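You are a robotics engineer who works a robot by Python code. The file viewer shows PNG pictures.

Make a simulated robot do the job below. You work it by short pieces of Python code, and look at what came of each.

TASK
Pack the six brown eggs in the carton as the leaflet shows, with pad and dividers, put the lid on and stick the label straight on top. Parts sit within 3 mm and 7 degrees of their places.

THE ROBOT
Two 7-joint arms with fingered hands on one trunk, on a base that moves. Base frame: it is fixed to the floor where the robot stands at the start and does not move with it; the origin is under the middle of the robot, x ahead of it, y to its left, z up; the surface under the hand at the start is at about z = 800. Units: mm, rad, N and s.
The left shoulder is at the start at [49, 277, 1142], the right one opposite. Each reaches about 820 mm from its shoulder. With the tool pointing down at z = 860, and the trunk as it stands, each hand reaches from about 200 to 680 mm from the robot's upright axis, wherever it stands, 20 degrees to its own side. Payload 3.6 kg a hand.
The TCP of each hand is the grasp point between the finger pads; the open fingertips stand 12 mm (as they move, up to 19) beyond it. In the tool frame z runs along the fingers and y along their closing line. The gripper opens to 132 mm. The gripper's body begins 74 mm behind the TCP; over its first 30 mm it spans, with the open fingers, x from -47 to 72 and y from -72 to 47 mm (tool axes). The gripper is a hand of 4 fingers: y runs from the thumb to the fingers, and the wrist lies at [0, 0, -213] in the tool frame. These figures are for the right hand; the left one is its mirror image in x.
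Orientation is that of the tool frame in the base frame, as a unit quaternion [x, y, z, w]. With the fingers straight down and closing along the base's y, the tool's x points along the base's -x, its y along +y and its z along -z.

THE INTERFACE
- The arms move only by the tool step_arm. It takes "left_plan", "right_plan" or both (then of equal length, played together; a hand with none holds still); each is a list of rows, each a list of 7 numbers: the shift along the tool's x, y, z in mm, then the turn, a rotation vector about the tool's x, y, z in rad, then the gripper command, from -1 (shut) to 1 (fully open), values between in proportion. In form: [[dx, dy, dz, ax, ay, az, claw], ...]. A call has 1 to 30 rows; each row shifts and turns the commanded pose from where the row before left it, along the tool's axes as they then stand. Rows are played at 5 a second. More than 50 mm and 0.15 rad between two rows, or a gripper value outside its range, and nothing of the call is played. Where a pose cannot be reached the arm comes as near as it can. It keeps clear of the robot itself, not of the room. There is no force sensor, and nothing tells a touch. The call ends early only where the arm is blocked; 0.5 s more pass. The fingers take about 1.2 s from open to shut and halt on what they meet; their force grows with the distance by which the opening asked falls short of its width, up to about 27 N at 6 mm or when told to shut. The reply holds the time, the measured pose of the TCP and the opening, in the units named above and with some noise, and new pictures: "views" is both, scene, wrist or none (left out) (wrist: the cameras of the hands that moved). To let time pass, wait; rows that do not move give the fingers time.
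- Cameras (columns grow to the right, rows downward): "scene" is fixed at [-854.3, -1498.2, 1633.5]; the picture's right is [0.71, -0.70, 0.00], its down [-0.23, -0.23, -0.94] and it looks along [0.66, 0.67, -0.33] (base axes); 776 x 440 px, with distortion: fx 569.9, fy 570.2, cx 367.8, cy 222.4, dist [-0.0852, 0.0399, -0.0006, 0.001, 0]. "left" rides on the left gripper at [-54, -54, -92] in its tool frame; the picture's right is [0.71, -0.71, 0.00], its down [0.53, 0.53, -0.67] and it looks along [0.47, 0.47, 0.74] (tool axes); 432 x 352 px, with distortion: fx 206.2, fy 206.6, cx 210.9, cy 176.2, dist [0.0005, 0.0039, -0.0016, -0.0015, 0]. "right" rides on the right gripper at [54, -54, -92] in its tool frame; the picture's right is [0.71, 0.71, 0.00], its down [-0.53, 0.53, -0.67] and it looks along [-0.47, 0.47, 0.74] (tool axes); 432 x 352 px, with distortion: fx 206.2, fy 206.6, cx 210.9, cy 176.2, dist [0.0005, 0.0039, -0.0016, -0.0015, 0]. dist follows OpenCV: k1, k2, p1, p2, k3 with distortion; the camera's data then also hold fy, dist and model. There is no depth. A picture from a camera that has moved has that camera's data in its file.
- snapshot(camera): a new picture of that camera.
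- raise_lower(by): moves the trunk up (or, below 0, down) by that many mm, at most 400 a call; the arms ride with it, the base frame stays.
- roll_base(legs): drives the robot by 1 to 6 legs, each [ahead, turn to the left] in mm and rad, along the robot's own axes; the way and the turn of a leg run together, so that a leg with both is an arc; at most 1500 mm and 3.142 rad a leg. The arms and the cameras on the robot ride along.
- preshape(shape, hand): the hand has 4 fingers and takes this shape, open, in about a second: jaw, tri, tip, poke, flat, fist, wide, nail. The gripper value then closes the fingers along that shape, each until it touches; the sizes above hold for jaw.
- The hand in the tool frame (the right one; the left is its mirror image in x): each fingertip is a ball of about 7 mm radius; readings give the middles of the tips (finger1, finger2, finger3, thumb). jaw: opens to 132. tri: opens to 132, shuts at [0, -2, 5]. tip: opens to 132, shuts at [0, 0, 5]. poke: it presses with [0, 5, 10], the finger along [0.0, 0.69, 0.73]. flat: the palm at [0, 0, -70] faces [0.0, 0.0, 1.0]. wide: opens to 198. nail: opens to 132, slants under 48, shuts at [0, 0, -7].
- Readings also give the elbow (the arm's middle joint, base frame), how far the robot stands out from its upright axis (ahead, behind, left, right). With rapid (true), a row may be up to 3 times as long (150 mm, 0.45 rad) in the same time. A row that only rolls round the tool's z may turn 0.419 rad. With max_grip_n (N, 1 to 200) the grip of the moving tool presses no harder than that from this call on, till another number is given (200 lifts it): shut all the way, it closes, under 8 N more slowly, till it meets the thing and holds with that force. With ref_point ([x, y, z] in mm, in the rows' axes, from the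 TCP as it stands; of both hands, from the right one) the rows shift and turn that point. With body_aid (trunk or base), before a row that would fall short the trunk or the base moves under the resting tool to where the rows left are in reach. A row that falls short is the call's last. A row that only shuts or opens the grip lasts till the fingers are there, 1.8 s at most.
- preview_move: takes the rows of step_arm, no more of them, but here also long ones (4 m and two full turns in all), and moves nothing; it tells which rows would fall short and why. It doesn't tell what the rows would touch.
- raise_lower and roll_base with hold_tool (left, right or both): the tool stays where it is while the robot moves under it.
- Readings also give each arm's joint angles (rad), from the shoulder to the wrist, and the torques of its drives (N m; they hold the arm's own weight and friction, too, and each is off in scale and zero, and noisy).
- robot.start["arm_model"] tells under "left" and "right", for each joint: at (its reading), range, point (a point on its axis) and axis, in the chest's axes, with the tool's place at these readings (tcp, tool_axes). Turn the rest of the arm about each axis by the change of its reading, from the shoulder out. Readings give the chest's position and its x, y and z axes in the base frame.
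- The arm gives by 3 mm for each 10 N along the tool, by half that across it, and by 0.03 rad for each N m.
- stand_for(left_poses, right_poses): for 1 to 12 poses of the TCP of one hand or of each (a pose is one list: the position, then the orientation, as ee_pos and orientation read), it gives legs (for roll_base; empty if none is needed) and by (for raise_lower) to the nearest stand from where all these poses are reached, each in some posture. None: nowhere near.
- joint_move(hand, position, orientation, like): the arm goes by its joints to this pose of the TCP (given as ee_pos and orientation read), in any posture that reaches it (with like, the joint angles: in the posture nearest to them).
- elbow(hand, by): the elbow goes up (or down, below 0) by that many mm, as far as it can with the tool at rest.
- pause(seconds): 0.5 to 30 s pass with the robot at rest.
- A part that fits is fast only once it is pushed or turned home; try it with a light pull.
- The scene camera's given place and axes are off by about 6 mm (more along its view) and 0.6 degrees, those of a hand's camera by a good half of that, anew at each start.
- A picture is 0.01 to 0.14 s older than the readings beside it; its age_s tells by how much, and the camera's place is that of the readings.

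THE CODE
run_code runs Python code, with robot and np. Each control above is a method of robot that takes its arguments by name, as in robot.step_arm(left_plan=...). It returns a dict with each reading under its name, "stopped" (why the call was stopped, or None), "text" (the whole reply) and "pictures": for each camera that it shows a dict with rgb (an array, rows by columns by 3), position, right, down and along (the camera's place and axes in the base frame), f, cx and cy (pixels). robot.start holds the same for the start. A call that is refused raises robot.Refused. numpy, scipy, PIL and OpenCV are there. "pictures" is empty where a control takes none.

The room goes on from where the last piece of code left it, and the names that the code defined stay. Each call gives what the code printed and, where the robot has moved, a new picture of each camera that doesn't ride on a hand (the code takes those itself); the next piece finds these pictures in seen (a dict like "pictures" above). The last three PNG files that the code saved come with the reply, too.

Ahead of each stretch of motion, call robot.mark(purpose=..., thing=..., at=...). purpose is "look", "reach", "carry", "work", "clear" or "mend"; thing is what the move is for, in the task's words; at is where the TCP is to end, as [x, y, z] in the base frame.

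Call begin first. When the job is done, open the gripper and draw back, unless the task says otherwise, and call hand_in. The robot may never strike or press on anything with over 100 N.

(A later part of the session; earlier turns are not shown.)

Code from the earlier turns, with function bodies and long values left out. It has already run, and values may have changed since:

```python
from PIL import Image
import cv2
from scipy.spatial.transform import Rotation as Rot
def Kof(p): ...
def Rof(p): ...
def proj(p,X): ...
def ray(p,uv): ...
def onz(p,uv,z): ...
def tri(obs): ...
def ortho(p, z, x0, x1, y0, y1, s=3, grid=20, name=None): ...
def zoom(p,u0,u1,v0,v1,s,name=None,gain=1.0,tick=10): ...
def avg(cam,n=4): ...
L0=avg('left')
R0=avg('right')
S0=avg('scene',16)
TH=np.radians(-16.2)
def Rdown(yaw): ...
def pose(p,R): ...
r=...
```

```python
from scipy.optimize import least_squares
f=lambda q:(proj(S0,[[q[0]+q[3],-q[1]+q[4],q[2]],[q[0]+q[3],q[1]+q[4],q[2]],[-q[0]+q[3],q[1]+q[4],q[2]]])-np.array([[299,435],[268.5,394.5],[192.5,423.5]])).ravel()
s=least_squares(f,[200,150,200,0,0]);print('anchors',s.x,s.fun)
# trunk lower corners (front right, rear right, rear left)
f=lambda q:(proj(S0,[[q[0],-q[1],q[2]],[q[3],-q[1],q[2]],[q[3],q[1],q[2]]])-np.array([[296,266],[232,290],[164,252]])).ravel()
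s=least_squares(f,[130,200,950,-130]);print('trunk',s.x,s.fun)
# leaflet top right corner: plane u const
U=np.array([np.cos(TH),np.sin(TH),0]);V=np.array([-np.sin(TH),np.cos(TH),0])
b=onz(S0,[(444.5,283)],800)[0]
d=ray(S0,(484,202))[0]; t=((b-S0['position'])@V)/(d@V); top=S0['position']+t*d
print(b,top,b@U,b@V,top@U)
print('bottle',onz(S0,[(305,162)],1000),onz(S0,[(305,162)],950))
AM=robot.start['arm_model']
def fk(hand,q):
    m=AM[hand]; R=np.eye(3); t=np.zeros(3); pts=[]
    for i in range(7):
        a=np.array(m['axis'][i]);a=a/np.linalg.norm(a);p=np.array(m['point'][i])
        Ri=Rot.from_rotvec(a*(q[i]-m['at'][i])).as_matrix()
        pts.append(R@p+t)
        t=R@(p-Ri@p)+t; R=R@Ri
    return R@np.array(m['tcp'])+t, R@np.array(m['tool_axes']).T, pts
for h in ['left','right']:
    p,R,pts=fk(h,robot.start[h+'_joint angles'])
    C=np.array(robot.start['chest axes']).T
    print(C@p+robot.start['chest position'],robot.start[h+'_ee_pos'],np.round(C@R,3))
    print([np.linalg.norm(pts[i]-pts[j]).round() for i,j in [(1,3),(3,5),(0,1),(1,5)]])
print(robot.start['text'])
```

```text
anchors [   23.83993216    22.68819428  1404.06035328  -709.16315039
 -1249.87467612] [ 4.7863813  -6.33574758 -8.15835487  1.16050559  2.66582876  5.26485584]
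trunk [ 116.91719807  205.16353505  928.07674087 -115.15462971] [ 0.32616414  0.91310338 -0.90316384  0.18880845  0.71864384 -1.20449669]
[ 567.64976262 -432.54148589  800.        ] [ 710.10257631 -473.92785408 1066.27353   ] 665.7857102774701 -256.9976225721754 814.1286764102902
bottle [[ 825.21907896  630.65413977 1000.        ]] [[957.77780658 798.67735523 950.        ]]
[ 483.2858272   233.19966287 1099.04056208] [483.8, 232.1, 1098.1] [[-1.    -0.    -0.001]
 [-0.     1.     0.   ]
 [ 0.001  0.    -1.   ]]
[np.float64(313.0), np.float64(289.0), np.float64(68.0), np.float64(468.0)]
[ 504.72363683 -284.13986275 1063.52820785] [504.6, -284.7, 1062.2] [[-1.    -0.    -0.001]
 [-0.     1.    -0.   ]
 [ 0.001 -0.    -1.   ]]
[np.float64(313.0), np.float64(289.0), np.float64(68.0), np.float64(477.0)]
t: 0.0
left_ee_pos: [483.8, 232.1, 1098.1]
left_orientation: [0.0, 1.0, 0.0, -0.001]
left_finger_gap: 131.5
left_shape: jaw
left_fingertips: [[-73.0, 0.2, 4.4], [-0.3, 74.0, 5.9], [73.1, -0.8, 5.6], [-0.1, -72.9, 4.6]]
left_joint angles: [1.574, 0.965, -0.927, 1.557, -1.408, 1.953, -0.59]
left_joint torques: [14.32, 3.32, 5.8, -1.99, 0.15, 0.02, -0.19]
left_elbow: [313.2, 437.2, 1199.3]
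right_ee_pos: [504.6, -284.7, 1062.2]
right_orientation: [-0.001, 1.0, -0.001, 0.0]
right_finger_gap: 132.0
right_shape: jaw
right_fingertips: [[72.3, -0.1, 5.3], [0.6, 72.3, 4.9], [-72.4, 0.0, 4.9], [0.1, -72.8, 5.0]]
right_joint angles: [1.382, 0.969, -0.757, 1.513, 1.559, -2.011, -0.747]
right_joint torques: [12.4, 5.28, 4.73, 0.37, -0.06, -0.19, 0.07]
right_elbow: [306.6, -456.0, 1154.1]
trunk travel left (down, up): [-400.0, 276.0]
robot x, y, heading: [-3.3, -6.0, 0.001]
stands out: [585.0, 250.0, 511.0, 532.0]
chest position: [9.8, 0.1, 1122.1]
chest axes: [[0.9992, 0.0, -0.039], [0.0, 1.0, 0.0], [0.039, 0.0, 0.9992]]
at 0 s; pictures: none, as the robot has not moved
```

```python
R0=avg('right',8)
zoom(R0,190,340,30,170,9,'a.png',1.2,10)
zoom(R0,220,310,195,285,12,'b.png',1.5,10)
def T2B(p): p=np.asarray(p,float); return p[...,0:1]*U+p[...,1:2]*V+p[...,2:3]*np.array([0,0,1.])
def B2T(p): p=np.asarray(p,float); return np.stack([p@U,p@V,p[...,2]],-1)
def planeview(p,O,ex,ey,w,h,s,name=None,gain=1.):
    xs=(np.arange(int(w*s))+.5)/s; ys=(np.arange(int(h*s))+.5)/s
    X,Y=np.meshgrid(xs,ys)
    Pn=O+X[...,None]*ex+Y[...,None]*ey
    uv=proj(p,Pn).reshape(*X.shape,2).astype(np.float32)
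    im=cv2.remap(p['rgb'],uv[...,0],uv[...,1],cv2.INTER_CUBIC)
    im=np.clip(im*gain,0,255).astype(np.uint8)
    if name: Image.fromarray(im).save(name)
    return im
up=(top-b)/np.linalg.norm(top-b)
planeview(S0,top+V*420+up*10,-V,-up,440,330,3,'c.png',1.3)
print(B2T(onz(R0,[(236,219),(247,252),(270,213)],828)))
print(B2T(onz(R0,[(249.5,92.5),(263.5,129),(311,62.5)],870)))
print(B2T(onz(R0,[(388.5,10),(381,305)],800)))
```

```text
[[681.87508039 220.48502548 828.        ]
 [722.17670113 396.03130853 828.        ]
 [595.91796594 239.11159956 828.        ]]
[[529.32229254 -84.29857599 870.        ]
 [530.93764944 -22.27845172 870.        ]
 [448.81044274 -81.63276251 870.        ]]
[[ 327.3954371   -66.87569232  800.        ]
 [ 333.11805118 1304.85057326  800.        ]]
at 0 s; pictures: a.png, b.png, c.png
```

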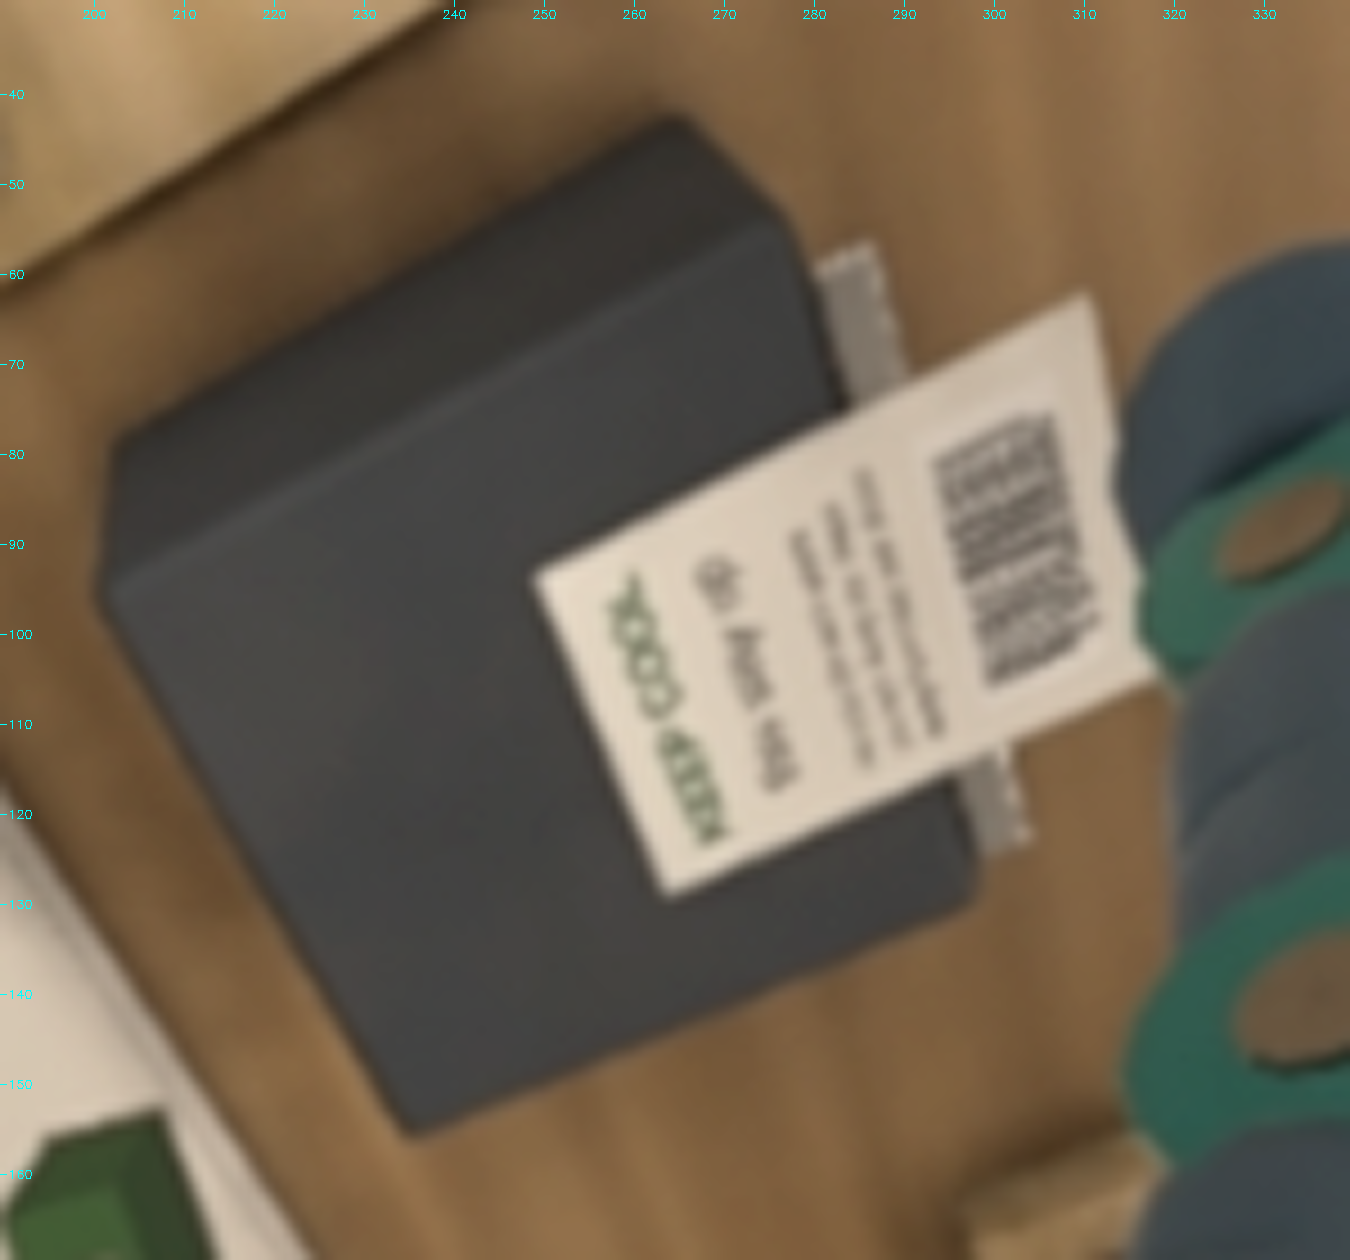

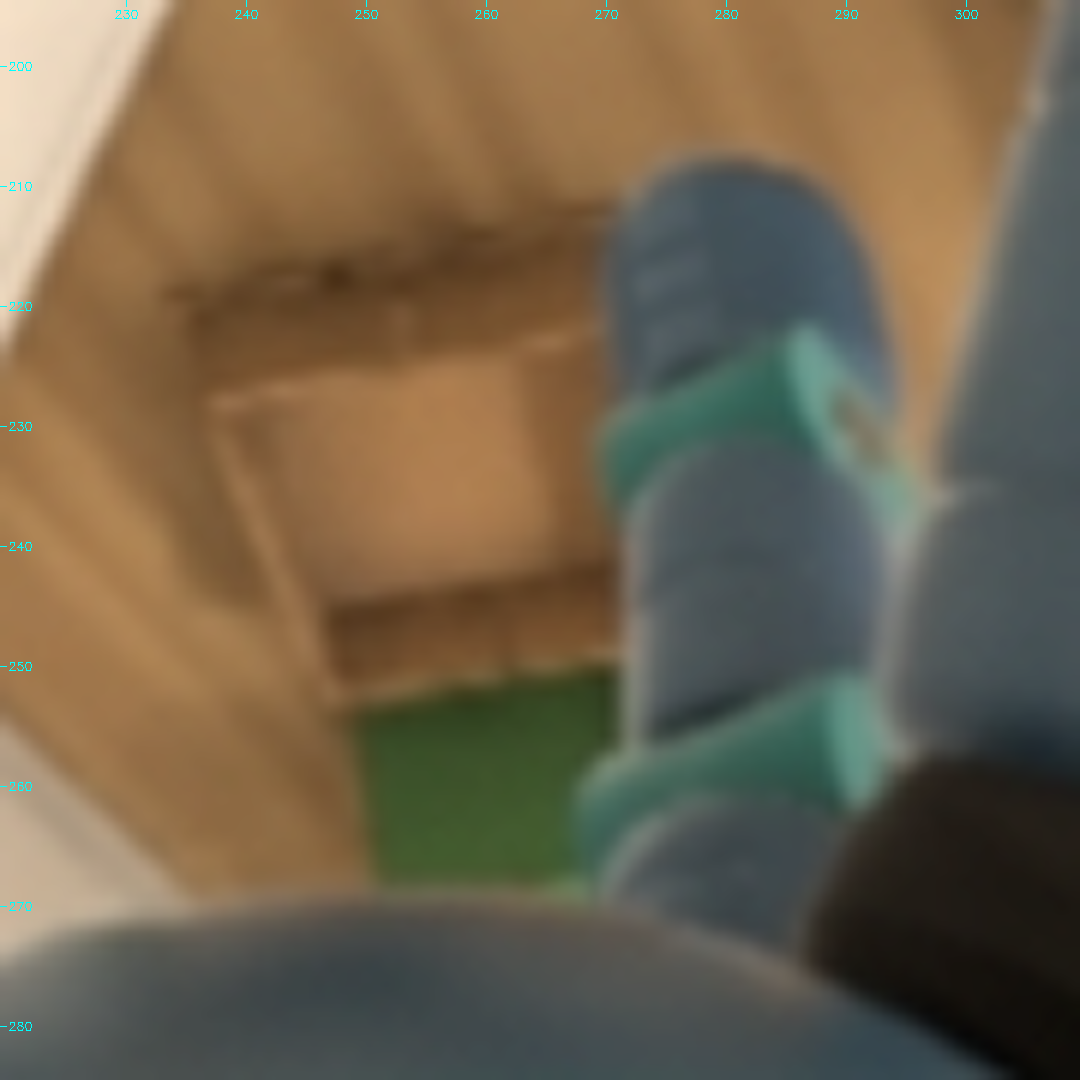

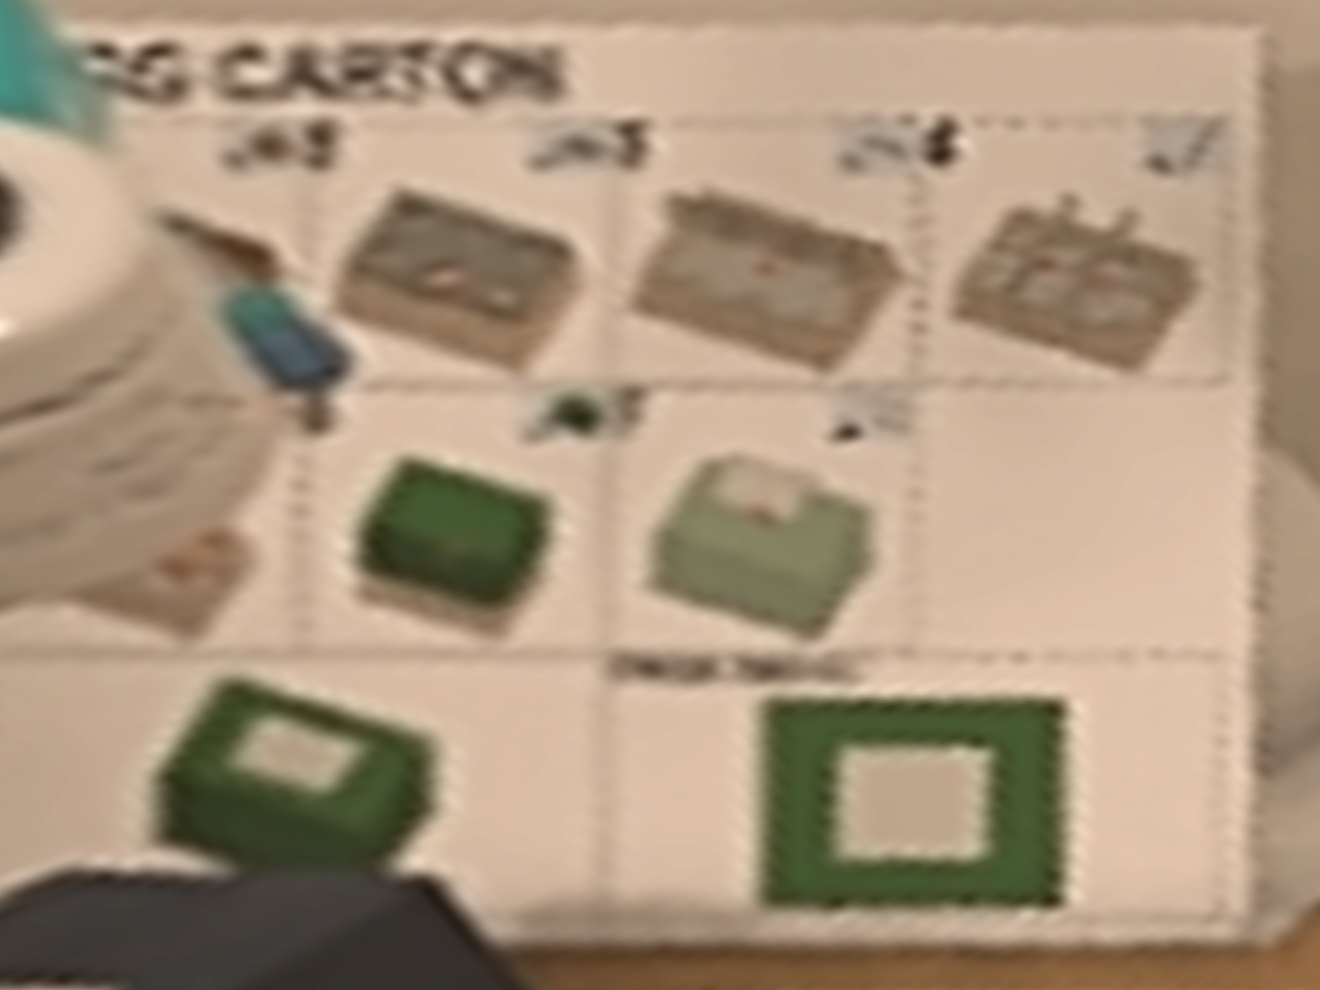

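```python
C0=np.array(robot.start['chest axes']).T; c0=np.array(robot.start['chest position'])
def ik(hand,p,R,chestp,chestR,q0=None,tries=6):
    rg=np.array(AM[hand]['range']); pl=chestR.T@(p-chestp); Rl=chestR.T@R
    best=None; rs=np.random.RandomState(0)
    for k in range(tries):
        q=np.array(q0 if (q0 is not None and k==0) else (AM[hand]['at'] if k==0 else rs.uniform(rg[:,0],rg[:,1])))
        q=np.clip(q,rg[:,0]+.03,rg[:,1]-.03)
        def f(q):
            a,b,_=fk(hand,q); return np.r_[a-pl,200*Rot.from_matrix(b@Rl.T).as_rotvec()]
        s=least_squares(f,q,bounds=(rg[:,0]+.02,rg[:,1]-.02),max_nfev=60)
        if best is None or s.cost<best.cost: best=s
        if s.cost<.01: break
    return best.x,np.sqrt(2*best.cost)
def Rtool(z,y):
    z=np.array(z,float);z/=np.linalg.norm(z);y=np.array(y,float);y-=z*(y@z);y/=np.linalg.norm(y)
    return Rot.from_matrix(np.array([np.cross(y,z),y,z]).T)
Z=np.array([0,0,1.])
for u0,v0 in [(155,330),(155,360)]:
    Rb=Rot.from_euler('z',TH).as_matrix(); cp=T2B([u0,v0,0])+Rb@c0; cR=Rb@C0
    tests=[('right',[418,-222,830],Rdown(TH-np.pi/2)),('right',[600,-222,820],Rdown(TH-np.pi/2)),('right',[660,330,820],Rdown(TH-np.pi/2)),('right',[660,360,820],Rdown(TH)),
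     ('right',[455,-52,870],Rtool(U,Z)),('right',[455,-52,870],Rtool(U,-Z)),('right',[660,295,890],Rtool(V-.3*Z,Z)),('right',[660,295,890],Rtool(V-.3*Z,-Z)),
     ('left',[390,170,850],Rdown(TH+.78)),('left',[690,280,840],Rdown(TH+.78)),('left',[660,500,850],Rdown(TH+np.pi/2))]
    for h,p,R in tests:
        q,e=ik(h,T2B(p),R.as_matrix(),cp,cR); print(u0,v0,h,p,np.round(q,2),round(e,1))
```

```text
155 330 right [418, -222, 830] [ 0.09  2.02 -0.74  2.04  1.76 -0.79  0.23] 0.0
155 330 right [600, -222, 820] [ 0.46  0.77  0.22  1.4  -2.49  1.98  2.98] 0.0
155 330 right [660, 330, 820] [ 1.33  0.2  -1.15  1.08  1.24 -1.55  1.09] 0.0
155 330 right [660, 360, 820] [ 1.63  0.15 -1.67  0.95 -1.36  1.23  2.66] 0.0
155 330 right [455, -52, 870] [-0.33  1.39 -0.89  2.37  1.71  1.22 -0.95] 0.0
155 330 right [455, -52, 870] [-0.8   0.35  0.06  2.34  0.12  0.07 -2.88] 0.0
155 330 right [660, 295, 890] [ 1.6   0.7  -2.14  1.41 -2.36 -0.79 -2.43] 0.0
155 330 right [660, 295, 890] [ 1.45  0.77 -1.88  1.41  0.45  0.69 -2.23] 0.0
155 330 left [390, 170, 850] [ 1.58 -0.16 -1.38  1.49  1.41 -1.5  -1.98] 0.0
155 330 left [690, 280, 840] [ 1.62 -0.02 -1.54  0.58 -1.4   1.36  0.1 ] 0.0
155 330 left [660, 500, 850] [ 1.28  0.73 -1.21  1.52 -1.73  1.51  1.03] 0.0
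155 360 right [418, -222, 830] [-0.46  1.33  0.36  1.91  1.36 -1.51  0.11] 0.0
155 360 right [600, -222, 820] [ 1.65  0.43  2.36  1.31 -1.79 -1.12 -1.34] 0.0
155 360 right [660, 330, 820] [ 1.27  0.28 -1.1   1.19  1.2  -1.59  1.08] 0.0
155 360 right [660, 360, 820] [ 1.48  0.26 -1.43  1.1  -1.63  1.36  2.7 ] 1.4
155 360 right [455, -52, 870] [ 0.21  1.56 -1.55  2.34 -1.4  -1.48  2.36] 0.0
155 360 right [455, -52, 870] [-0.48 -0.36  0.71  2.32 -1.61  0.91 -1.35] 0.0
155 360 right [660, 295, 890] [ 1.64  0.72 -2.26  1.41 -2.28 -0.89 -2.49] 0.1
155 360 right [660, 295, 890] [ 1.33  0.86 -1.71  1.42  0.2   0.71 -2.07] 0.0
155 360 left [390, 170, 850] [ 1.43 -0.3  -1.24  1.33 -1.92  1.66  1.05] 0.0
155 360 left [690, 280, 840] [ 1.65 -0.24 -1.63  0.19 -1.26  1.37 -0.06] 4.2
155 360 left [660, 500, 850] [ 1.28  0.64 -1.17  1.48 -1.77  1.55  1.06] 0.0
at 0 s; pictures: none, as the robot has not moved
```

```python
from scipy.spatial.transform import Slerp
LAST=robot.start
CMD={h:[np.array(LAST[h+'_ee_pos']),Rot.from_quat(LAST[h+'_orientation']),1.0] for h in ['left','right']}
def sync(r,hands=('left','right')):
    global LAST
    LAST=r
    for h in hands: CMD[h][0]=np.array(r[h+'_ee_pos']); CMD[h][1]=Rot.from_quat(r[h+'_orientation'])
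def traj(h,wps,vmax=40,wmax=.125,n=None,blend=.8,ease=True):
    # wps: list of (pos,R,grip[,vmax]); None keeps the last value
    ps=[CMD[h][0]];Rs=[CMD[h][1]];gs=[CMD[h][2]];ts=[0.]
    for w in wps:
        p=ps[-1] if w[0] is None else np.array(w[0],float); R=Rs[-1] if w[1] is None else w[1]; g=gs[-1] if w[2] is None else w[2]
        v=w[3] if len(w)>3 else vmax
        dt=max(np.linalg.norm(p-ps[-1])/v,(Rs[-1].inv()*R).magnitude()/wmax,abs(g-gs[-1])/.33,1e-3)
        ps.append(p);Rs.append(R);gs.append(g);ts.append(ts[-1]+dt)
    ts=np.array(ts);T=ts[-1]
    pad=(2.*blend if T>1.5 else 0) if ease else 0
    N=int(np.ceil(T+pad)) if n is None else n
    N=max(N,1)
    k=T/max(N-pad,1e-6); sl=Slerp(ts,Rot.concatenate(Rs)); ps=np.array(ps)
    out=[]
    for i in range(1,N+1):
        tt=np.clip((i-pad/2+np.linspace(-pad/2,pad/2,9))*k,0,T)
        p=np.array([np.interp(tt,ts,ps[:,j]).mean() for j in range(3)])
        out.append((p,sl(tt).mean(),float(np.interp(tt,ts,gs).mean())))
    out[-1]=(ps[-1],Rs[-1],gs[-1])
    return out
def rows(h,tr,start=None):
    p,R=(CMD[h][0],CMD[h][1]) if start is None else start; o=[]
    for q,Q,g in tr:
        o.append([float(x) for x in np.r_[R.inv().apply(q-p),(R.inv()*Q).as_rotvec(),np.clip(g,-1,1)]]); p,R=q,Q
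    return o
def rep(r,hands):
    for h in hands:
        e=np.array(r[h+'_ee_pos']); Q=Rot.from_quat(r[h+'_orientation'])
        print(h,'t',r['t'],'T',np.round(B2T(e),1),'err',np.round(B2T(e-CMD[h][0]),1),'rot',np.round(np.degrees(B2T((Q*CMD[h][1].inv()).as_rotvec())),1),'gap',r[h+'_finger_gap'],'q',r[h+'_joint angles'],'elbow',np.round(B2T(r[h+'_elbow'])))
    if r['stopped']: print('STOPPED',r['stopped'])
def play(trs,**kw):
    global LAST
    N=max(len(t) for t in trs.values())
    trs={h:t+[t[-1]]*(N-len(t)) for h,t in trs.items()}
    for a in range(0,N,30):
        args={h+'_plan':rows(h,t[a:a+30]) for h,t in trs.items()}
        r=robot.step_arm(views='none',**args,**kw); LAST=r
        for h,t in trs.items(): CMD[h]=list(t[min(a+30,N)-1])
        if r['stopped']:
            rep(r,trs.keys()); print(r['text']); sync(r,trs.keys()); raise RuntimeError('stopped')
    rep(r,trs.keys()); return r
def prev(trs):
    N=max(len(t) for t in trs.values())
    trs={h:t+[t[-1]]*(N-len(t)) for h,t in trs.items()}
    if N>30: trs={h:t[(N-1)%2::2] for h,t in trs.items()}
    r=robot.preview_move(**{h+'_plan':rows(h,t) for h,t in trs.items()}); print(N,r['text'])
def go(h,wps,kw={},**k): return play({h:traj(h,wps,**k)},**kw)
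def gval(mm): return 2*mm/132.-1
D=np.radians
tl=traj('left',[([460,145,1040],Rdown(D(135)),1.)])
tr=traj('right',[([330,-290,990],Rdown(D(-90)),1.)],n=len(tl))
prev({'left':tl,'right':tr})
```

```text
21 every row is in reach
left fingertips at the last pose, as now bent (base frame): [[407.0, 198.0, 1036.0], [408.0, 94.0, 1036.0], [511.0, 94.0, 1037.0], [511.0, 198.0, 1036.0]]
right fingertips at the last pose, as now bent (base frame): [[330.0, -217.0, 987.0], [402.0, -289.0, 987.0], [330.0, -361.0, 987.0], [257.0, -289.0, 987.0]]
at 0 s; pictures: scene
```

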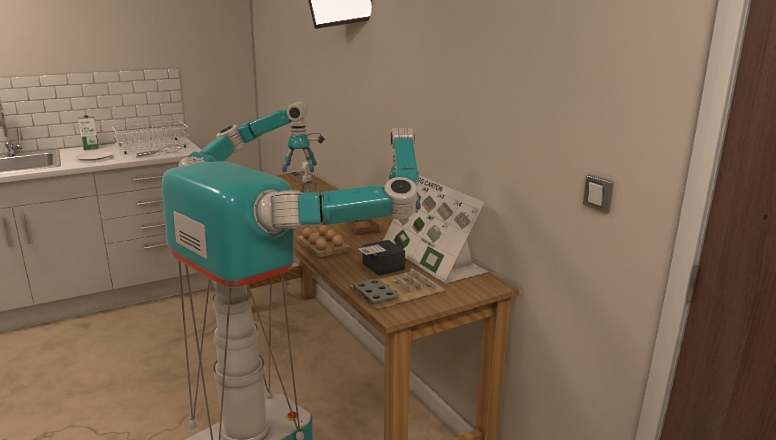

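```python
robot.mark(purpose='reach',thing='pad',at=[330,-290,990])
r=play({'left':tl,'right':tr})
R1=avg('right');L1=avg('left');S1=avg('scene',8)
zoom(R1,0,432,0,352,3,'a.png',1.2,20);zoom(L1,0,432,0,352,3,'b.png',1.2,20)
zoom(S1,260,500,150,320,6,'c.png',1.3,20)
```

```text
left t 5.5 T [ 401.2  266.4 1041.4] err [-0.1 -1.2  1.4] rot [-0.2  0.   0.2] gap 131.5 q [1.792, 0.89, -1.363, 1.681, -1.251, 1.585, 1.953] elbow [ 196.  472. 1241.]
right t 5.5 T [ 398.4 -185.3  991.4] err [0.6 1.1 1.4] rot [-0.2  0.3 -0.2] gap 132.0 q [1.33, 1.447, -1.005, 2.33, 1.819, -1.599, 1.204] elbow [ 345. -466. 1191.]
at 5 s; pictures: scene, a.png, b.png, c.png
```

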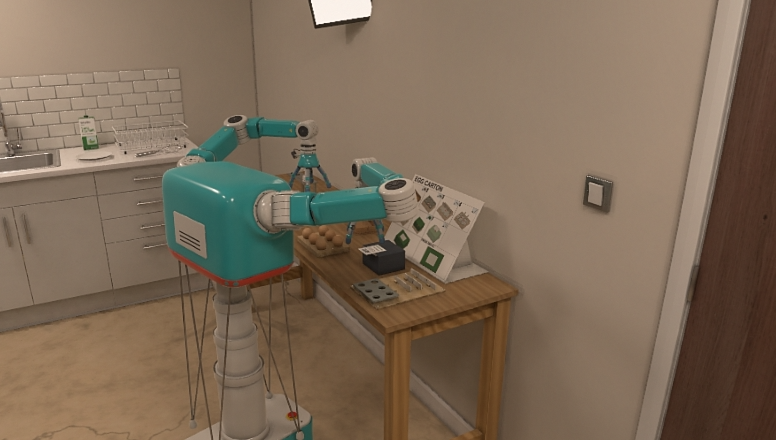

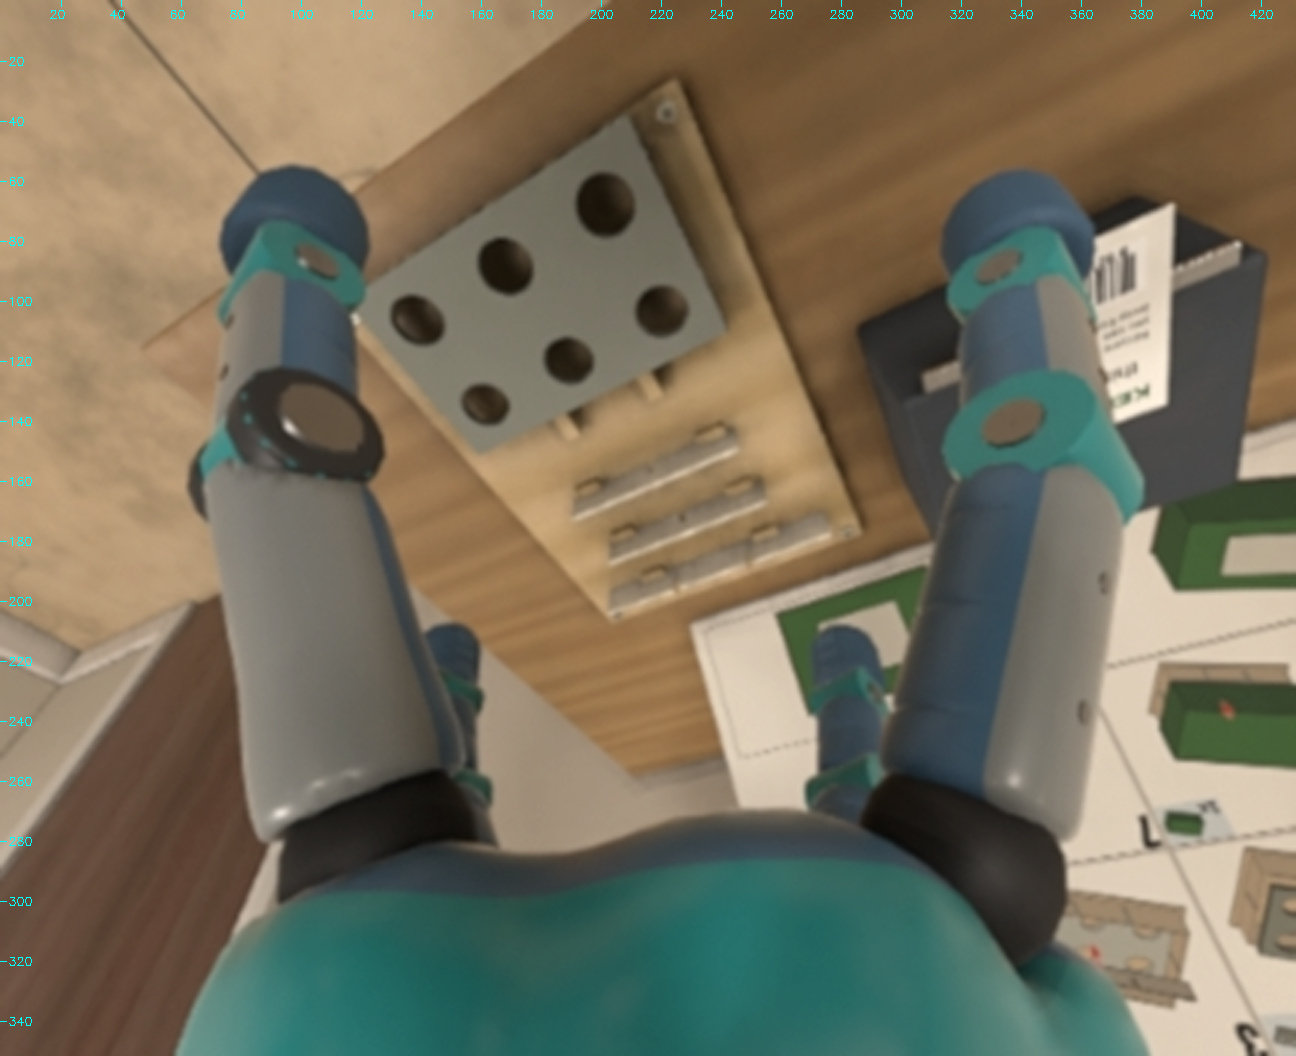

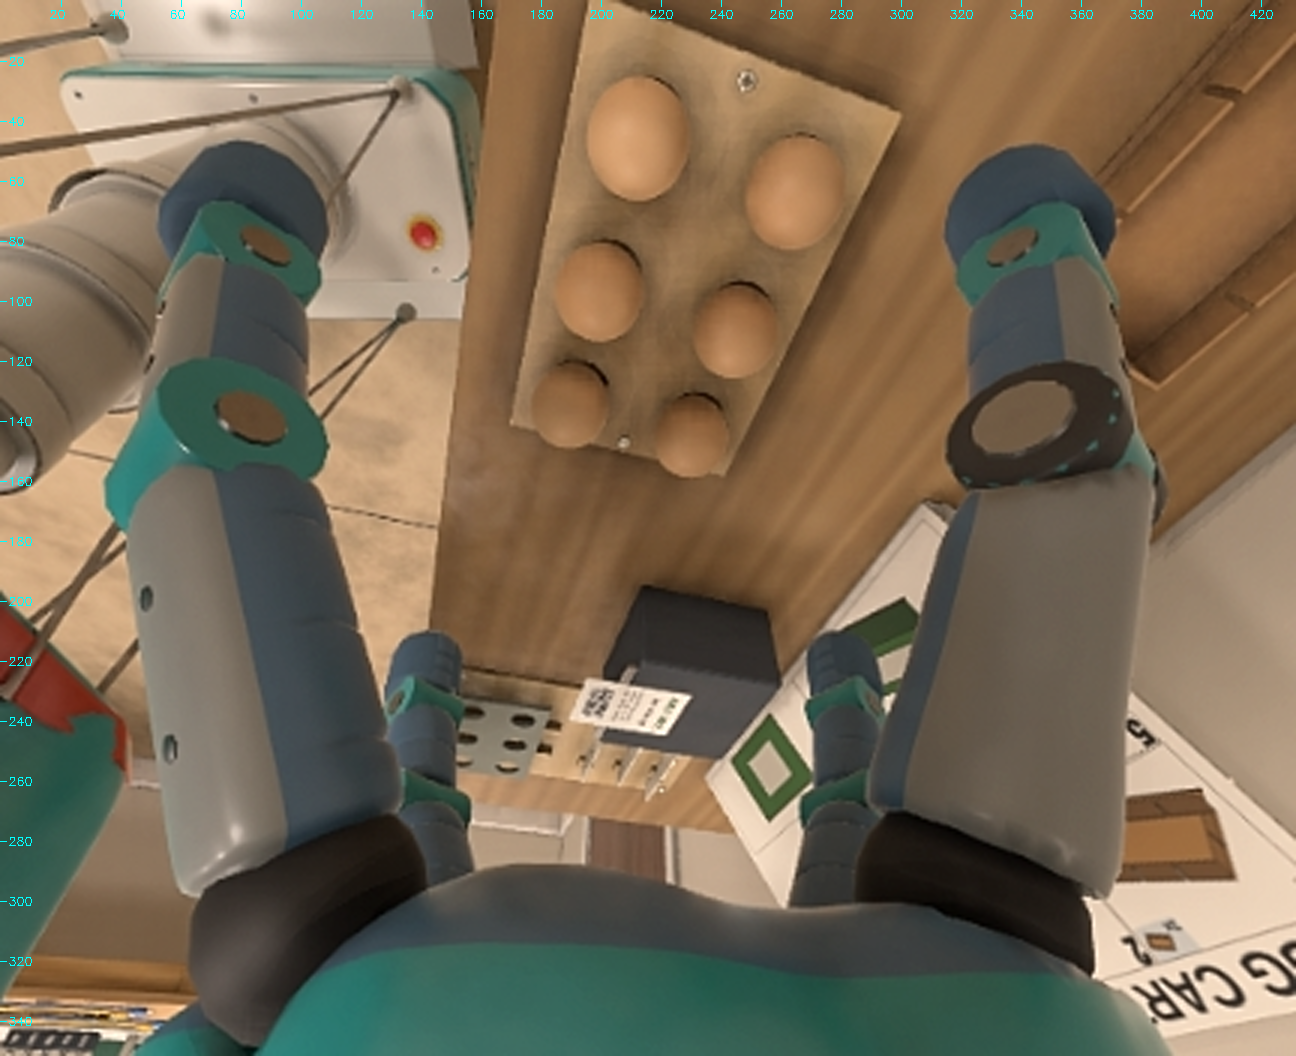

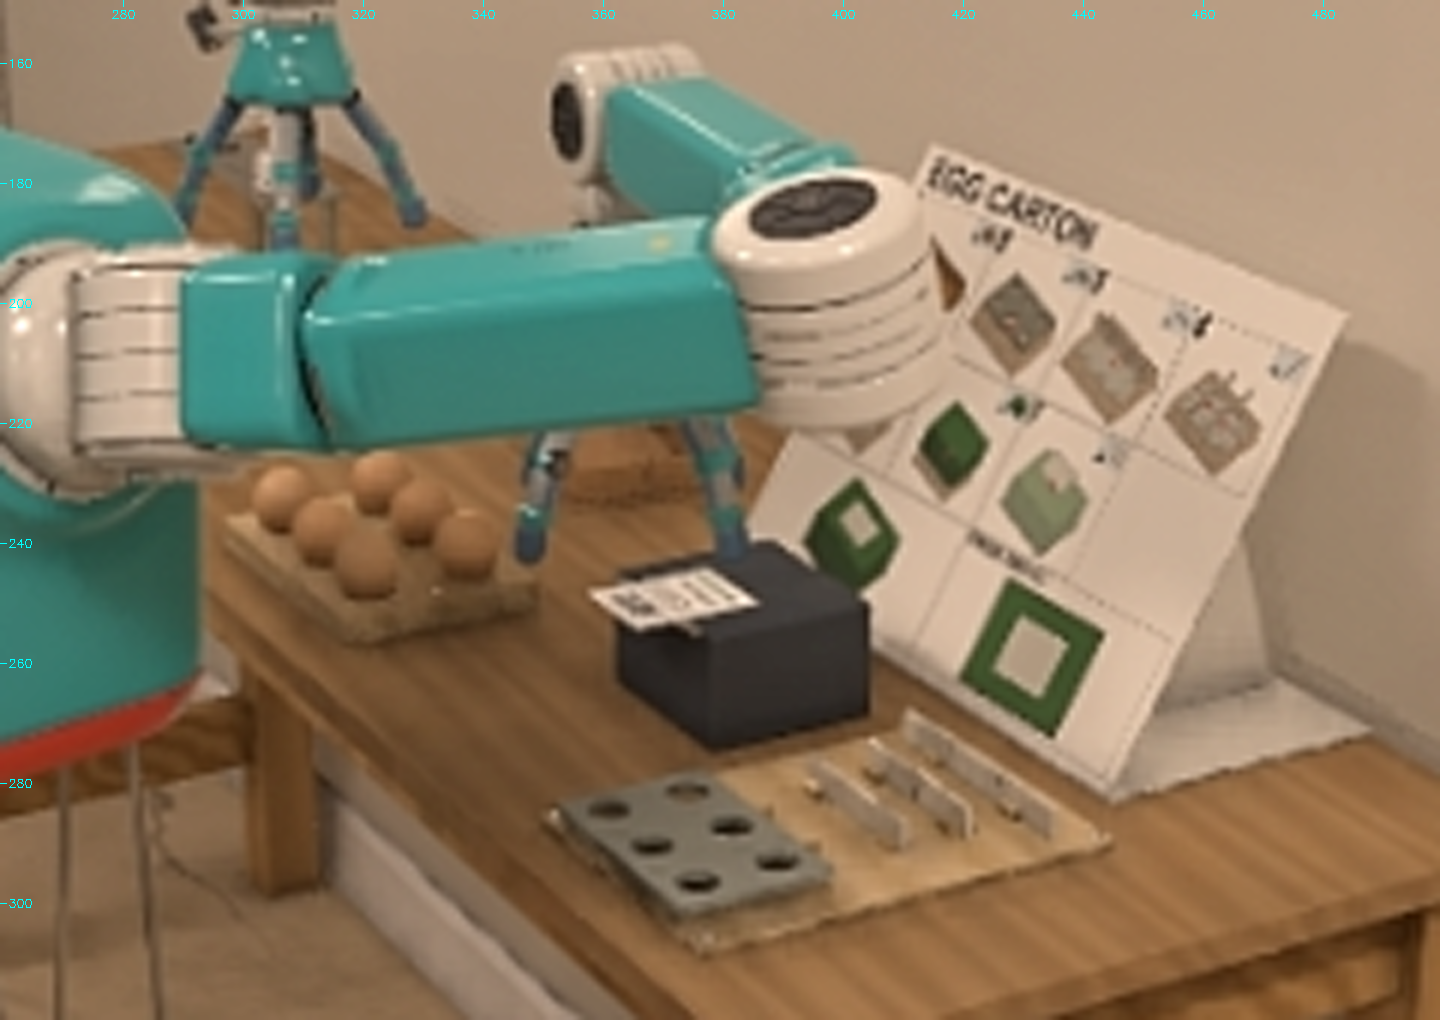

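```python
robot.mark(purpose='reach',thing='pad (stand at the table)',at=[float(x) for x in T2B([490,35,990])])
r=robot.roll_base(legs=[[0,TH+np.pi/2],[165,0],[251.3,-np.pi/2]])
print(r['text']); sync(r)
print(B2T(r['chest position']),B2T(r['left_ee_pos']),B2T(r['right_ee_pos']))
R2=avg('right');L2=avg('left');S2=avg('scene',8)
zoom(R2,0,432,0,352,3,'a.png',1.2,20);zoom(L2,0,432,0,352,3,'b.png',1.2,20)
zoom(S2,260,500,130,320,6,'c.png',1.3,20)
```

```text
t: 14.6
left_ee_pos: [736.0, 313.0, 1042.4]
left_orientation: [0.863, -0.506, 0.001, 0.0]
left_finger_gap: 131.5
left_shape: jaw
left_fingertips: [[-73.0, 0.2, 4.4], [-0.3, 74.0, 5.9], [73.1, -0.8, 5.6], [-0.1, -72.9, 4.6]]
left_joint angles: [1.792, 0.89, -1.361, 1.684, -1.255, 1.583, 1.951]
left_joint torques: [14.03, 2.88, 5.74, -2.93, 0.16, 0.06, -0.21]
left_elbow: [670.1, 598.0, 1242.2]
right_ee_pos: [496.5, -71.0, 992.8]
right_orientation: [0.797, 0.604, 0.0, 0.0]
right_finger_gap: 132.0
right_shape: jaw
right_fingertips: [[72.3, -0.1, 5.3], [0.6, 72.3, 4.9], [-72.4, 0.0, 4.9], [0.1, -72.8, 5.0]]
right_joint angles: [1.326, 1.454, -1.0, 2.334, 1.82, -1.593, 1.201]
right_joint torques: [7.6, 4.01, 4.19, -1.78, -0.14, -0.13, 0.03]
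right_elbow: [299.4, -283.3, 1193.3]
trunk travel left (down, up): [-400.0, 276.0]
robot x, y, heading: [258.4, 293.2, -0.273]
stands out: [520.0, 259.0, 464.0, 611.0]
chest position: [264.1, 293.5, 1123.2]
chest axes: [[0.9628, -0.2676, -0.0381], [0.2678, 0.9635, 0.0001], [0.0367, -0.0103, 0.9993]]
cut short: leg 3
[ 171.72967276  355.52774785 1123.2       ] [ 619.45193647  505.90937766 1042.4       ] [496.59418347  70.33823247 992.8       ]
at 15 s; pictures: scene, a.png, b.png, c.png
```

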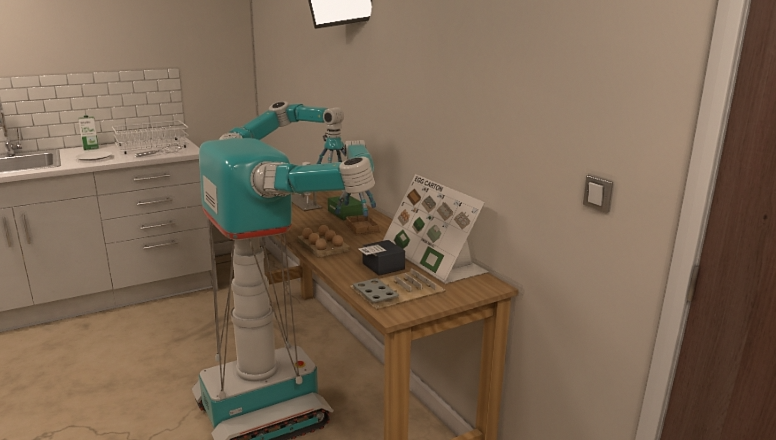

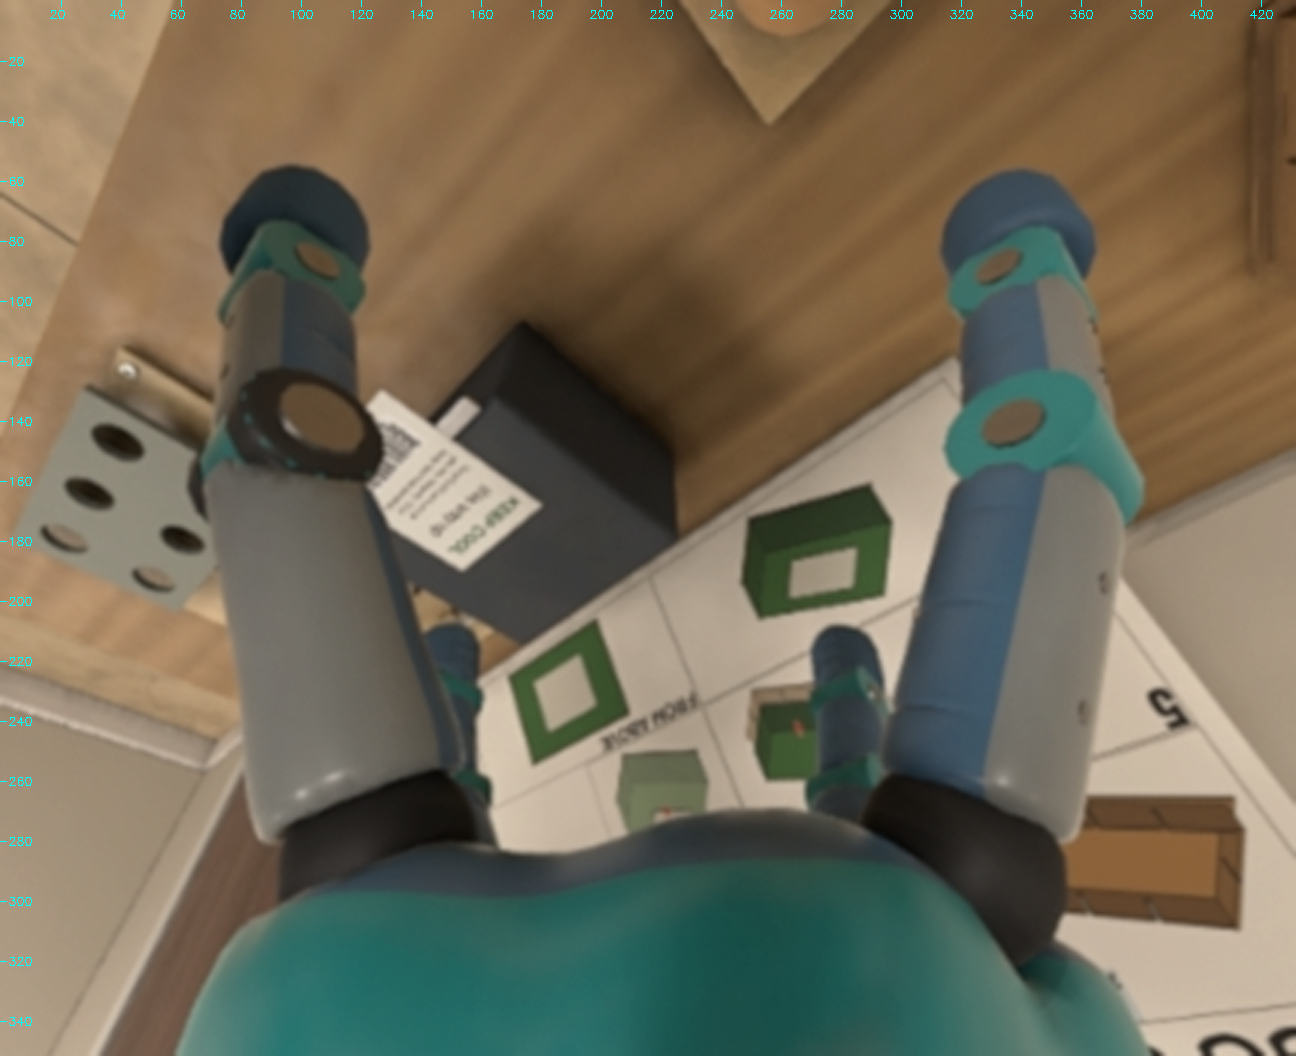

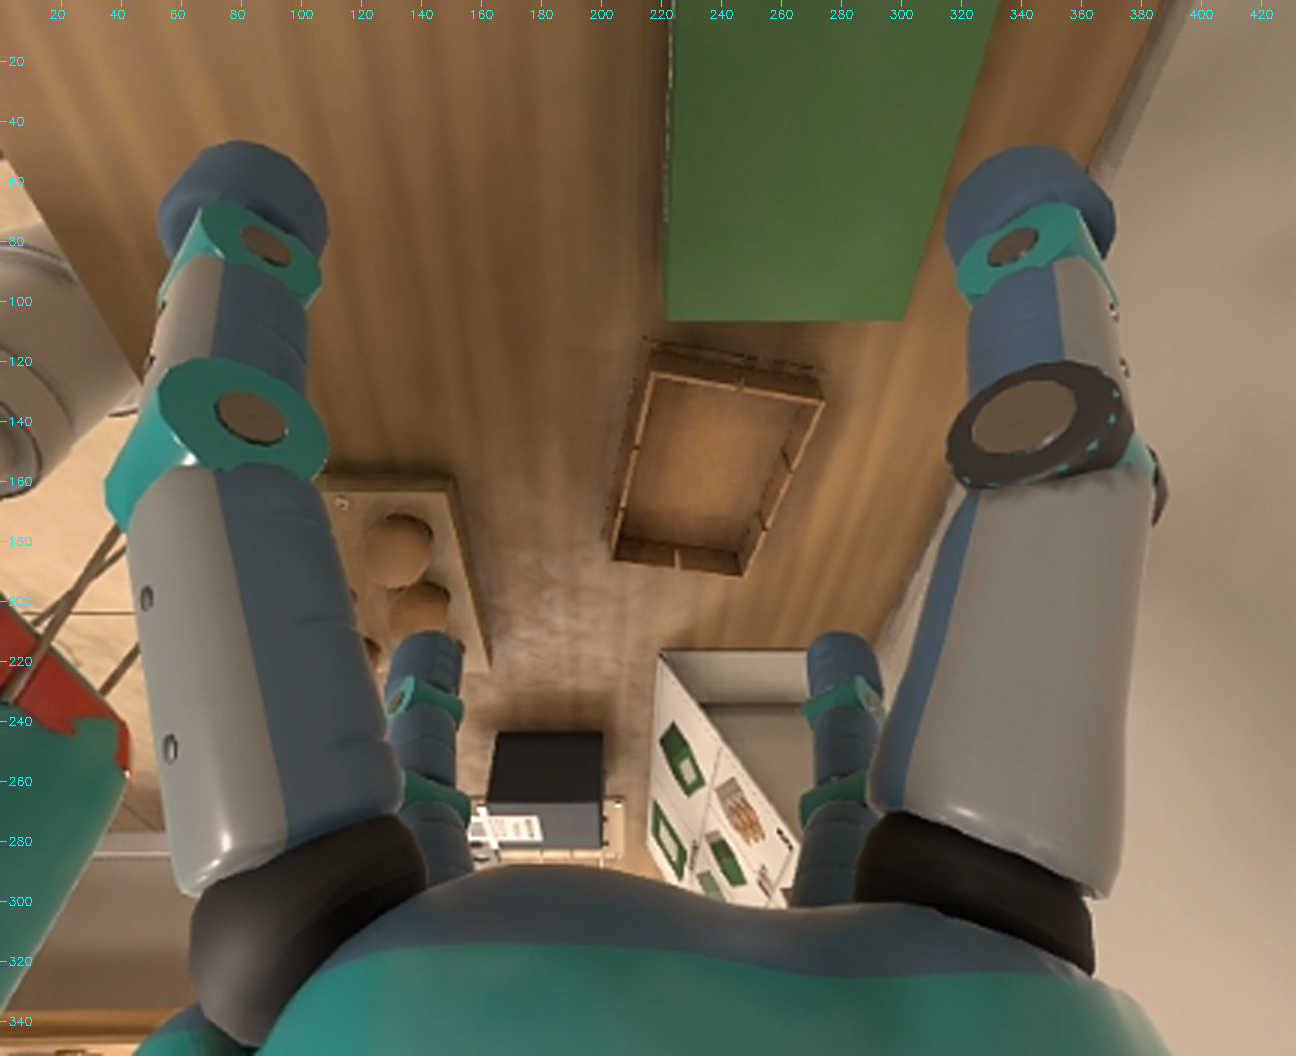

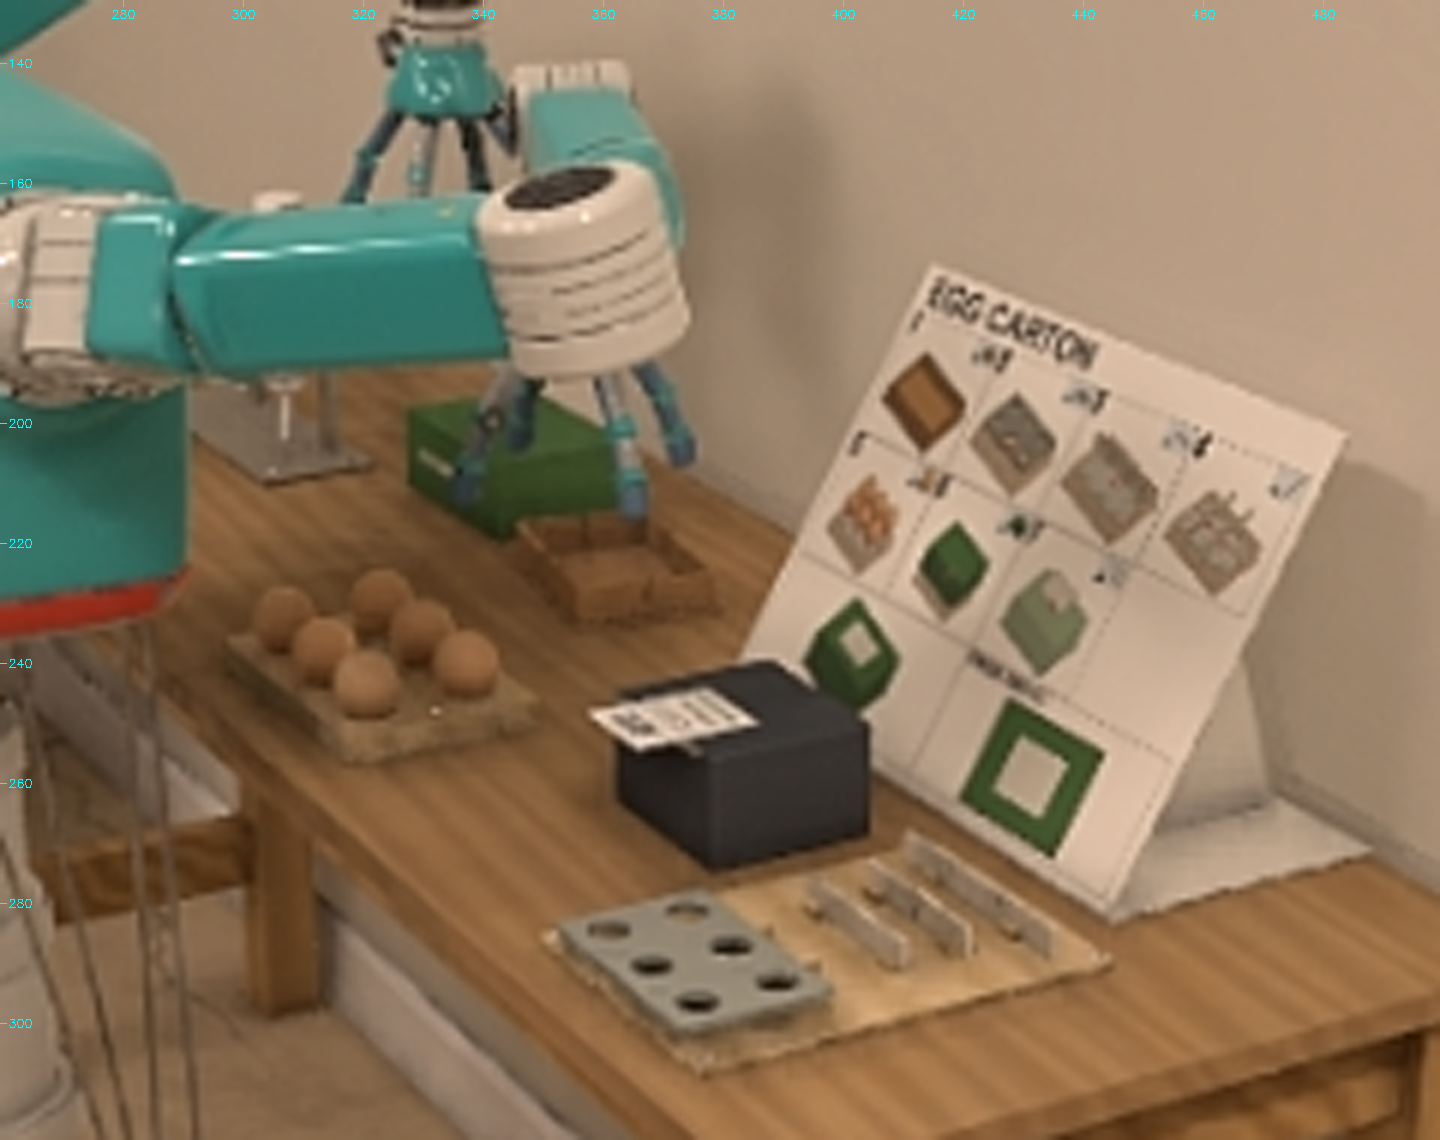

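```python
def toT(p):
    q=dict(p)
    for k in ['position','right','down','along']: q[k]=B2T(np.array(p[k],float))
    return q
def orthoT(p,z,u0,u1,v0,v1,s=4,grid=10,name=None,gain=1.3):
    q=toT(p); q['rgb']=np.clip(q['rgb']*gain,0,255).astype(np.uint8)
    return ortho(q,z,u0,u1,v0,v1,s,grid,name)
orthoT(R1,825,340,660,-340,-110,4.5,20,'a.png')
orthoT(L2,830,570,750,210,430,6,10,'b.png',1.5)
orthoT(L1,830,570,750,210,430,6,10,'c.png',1.5)
print(B2T(tri([(R1,(201.3,67.7)),(R2,(38.5,146.7))])[0]),tri([(R1,(201.3,67.7)),(R2,(38.5,146.7))])[1])
print(B2T(tri([(R1,(221.5,37)),(R2,(42,123))])[0]),tri([(R1,(221.5,37)),(R2,(42,123))])[1])
print(B2T(tri([(R1,(282,177)),(R0,(179,60.5))])[0]),tri([(R1,(282,177)),(R0,(179,60.5))])[1])
```

```text
[ 384.51824639 -192.36352441  817.27730159] [array([0., 0.]), array([-0., -0.])]
[ 371.44198254 -158.19146199  804.05666298] [array([0. , 0.5]), array([-0.2, -0.3])]
[ 603.04973027 -156.69358935  817.16281434] [array([ 0.8, -0.1]), array([-0.3, -1. ])]
at 15 s; pictures: a.png, b.png, c.png
```

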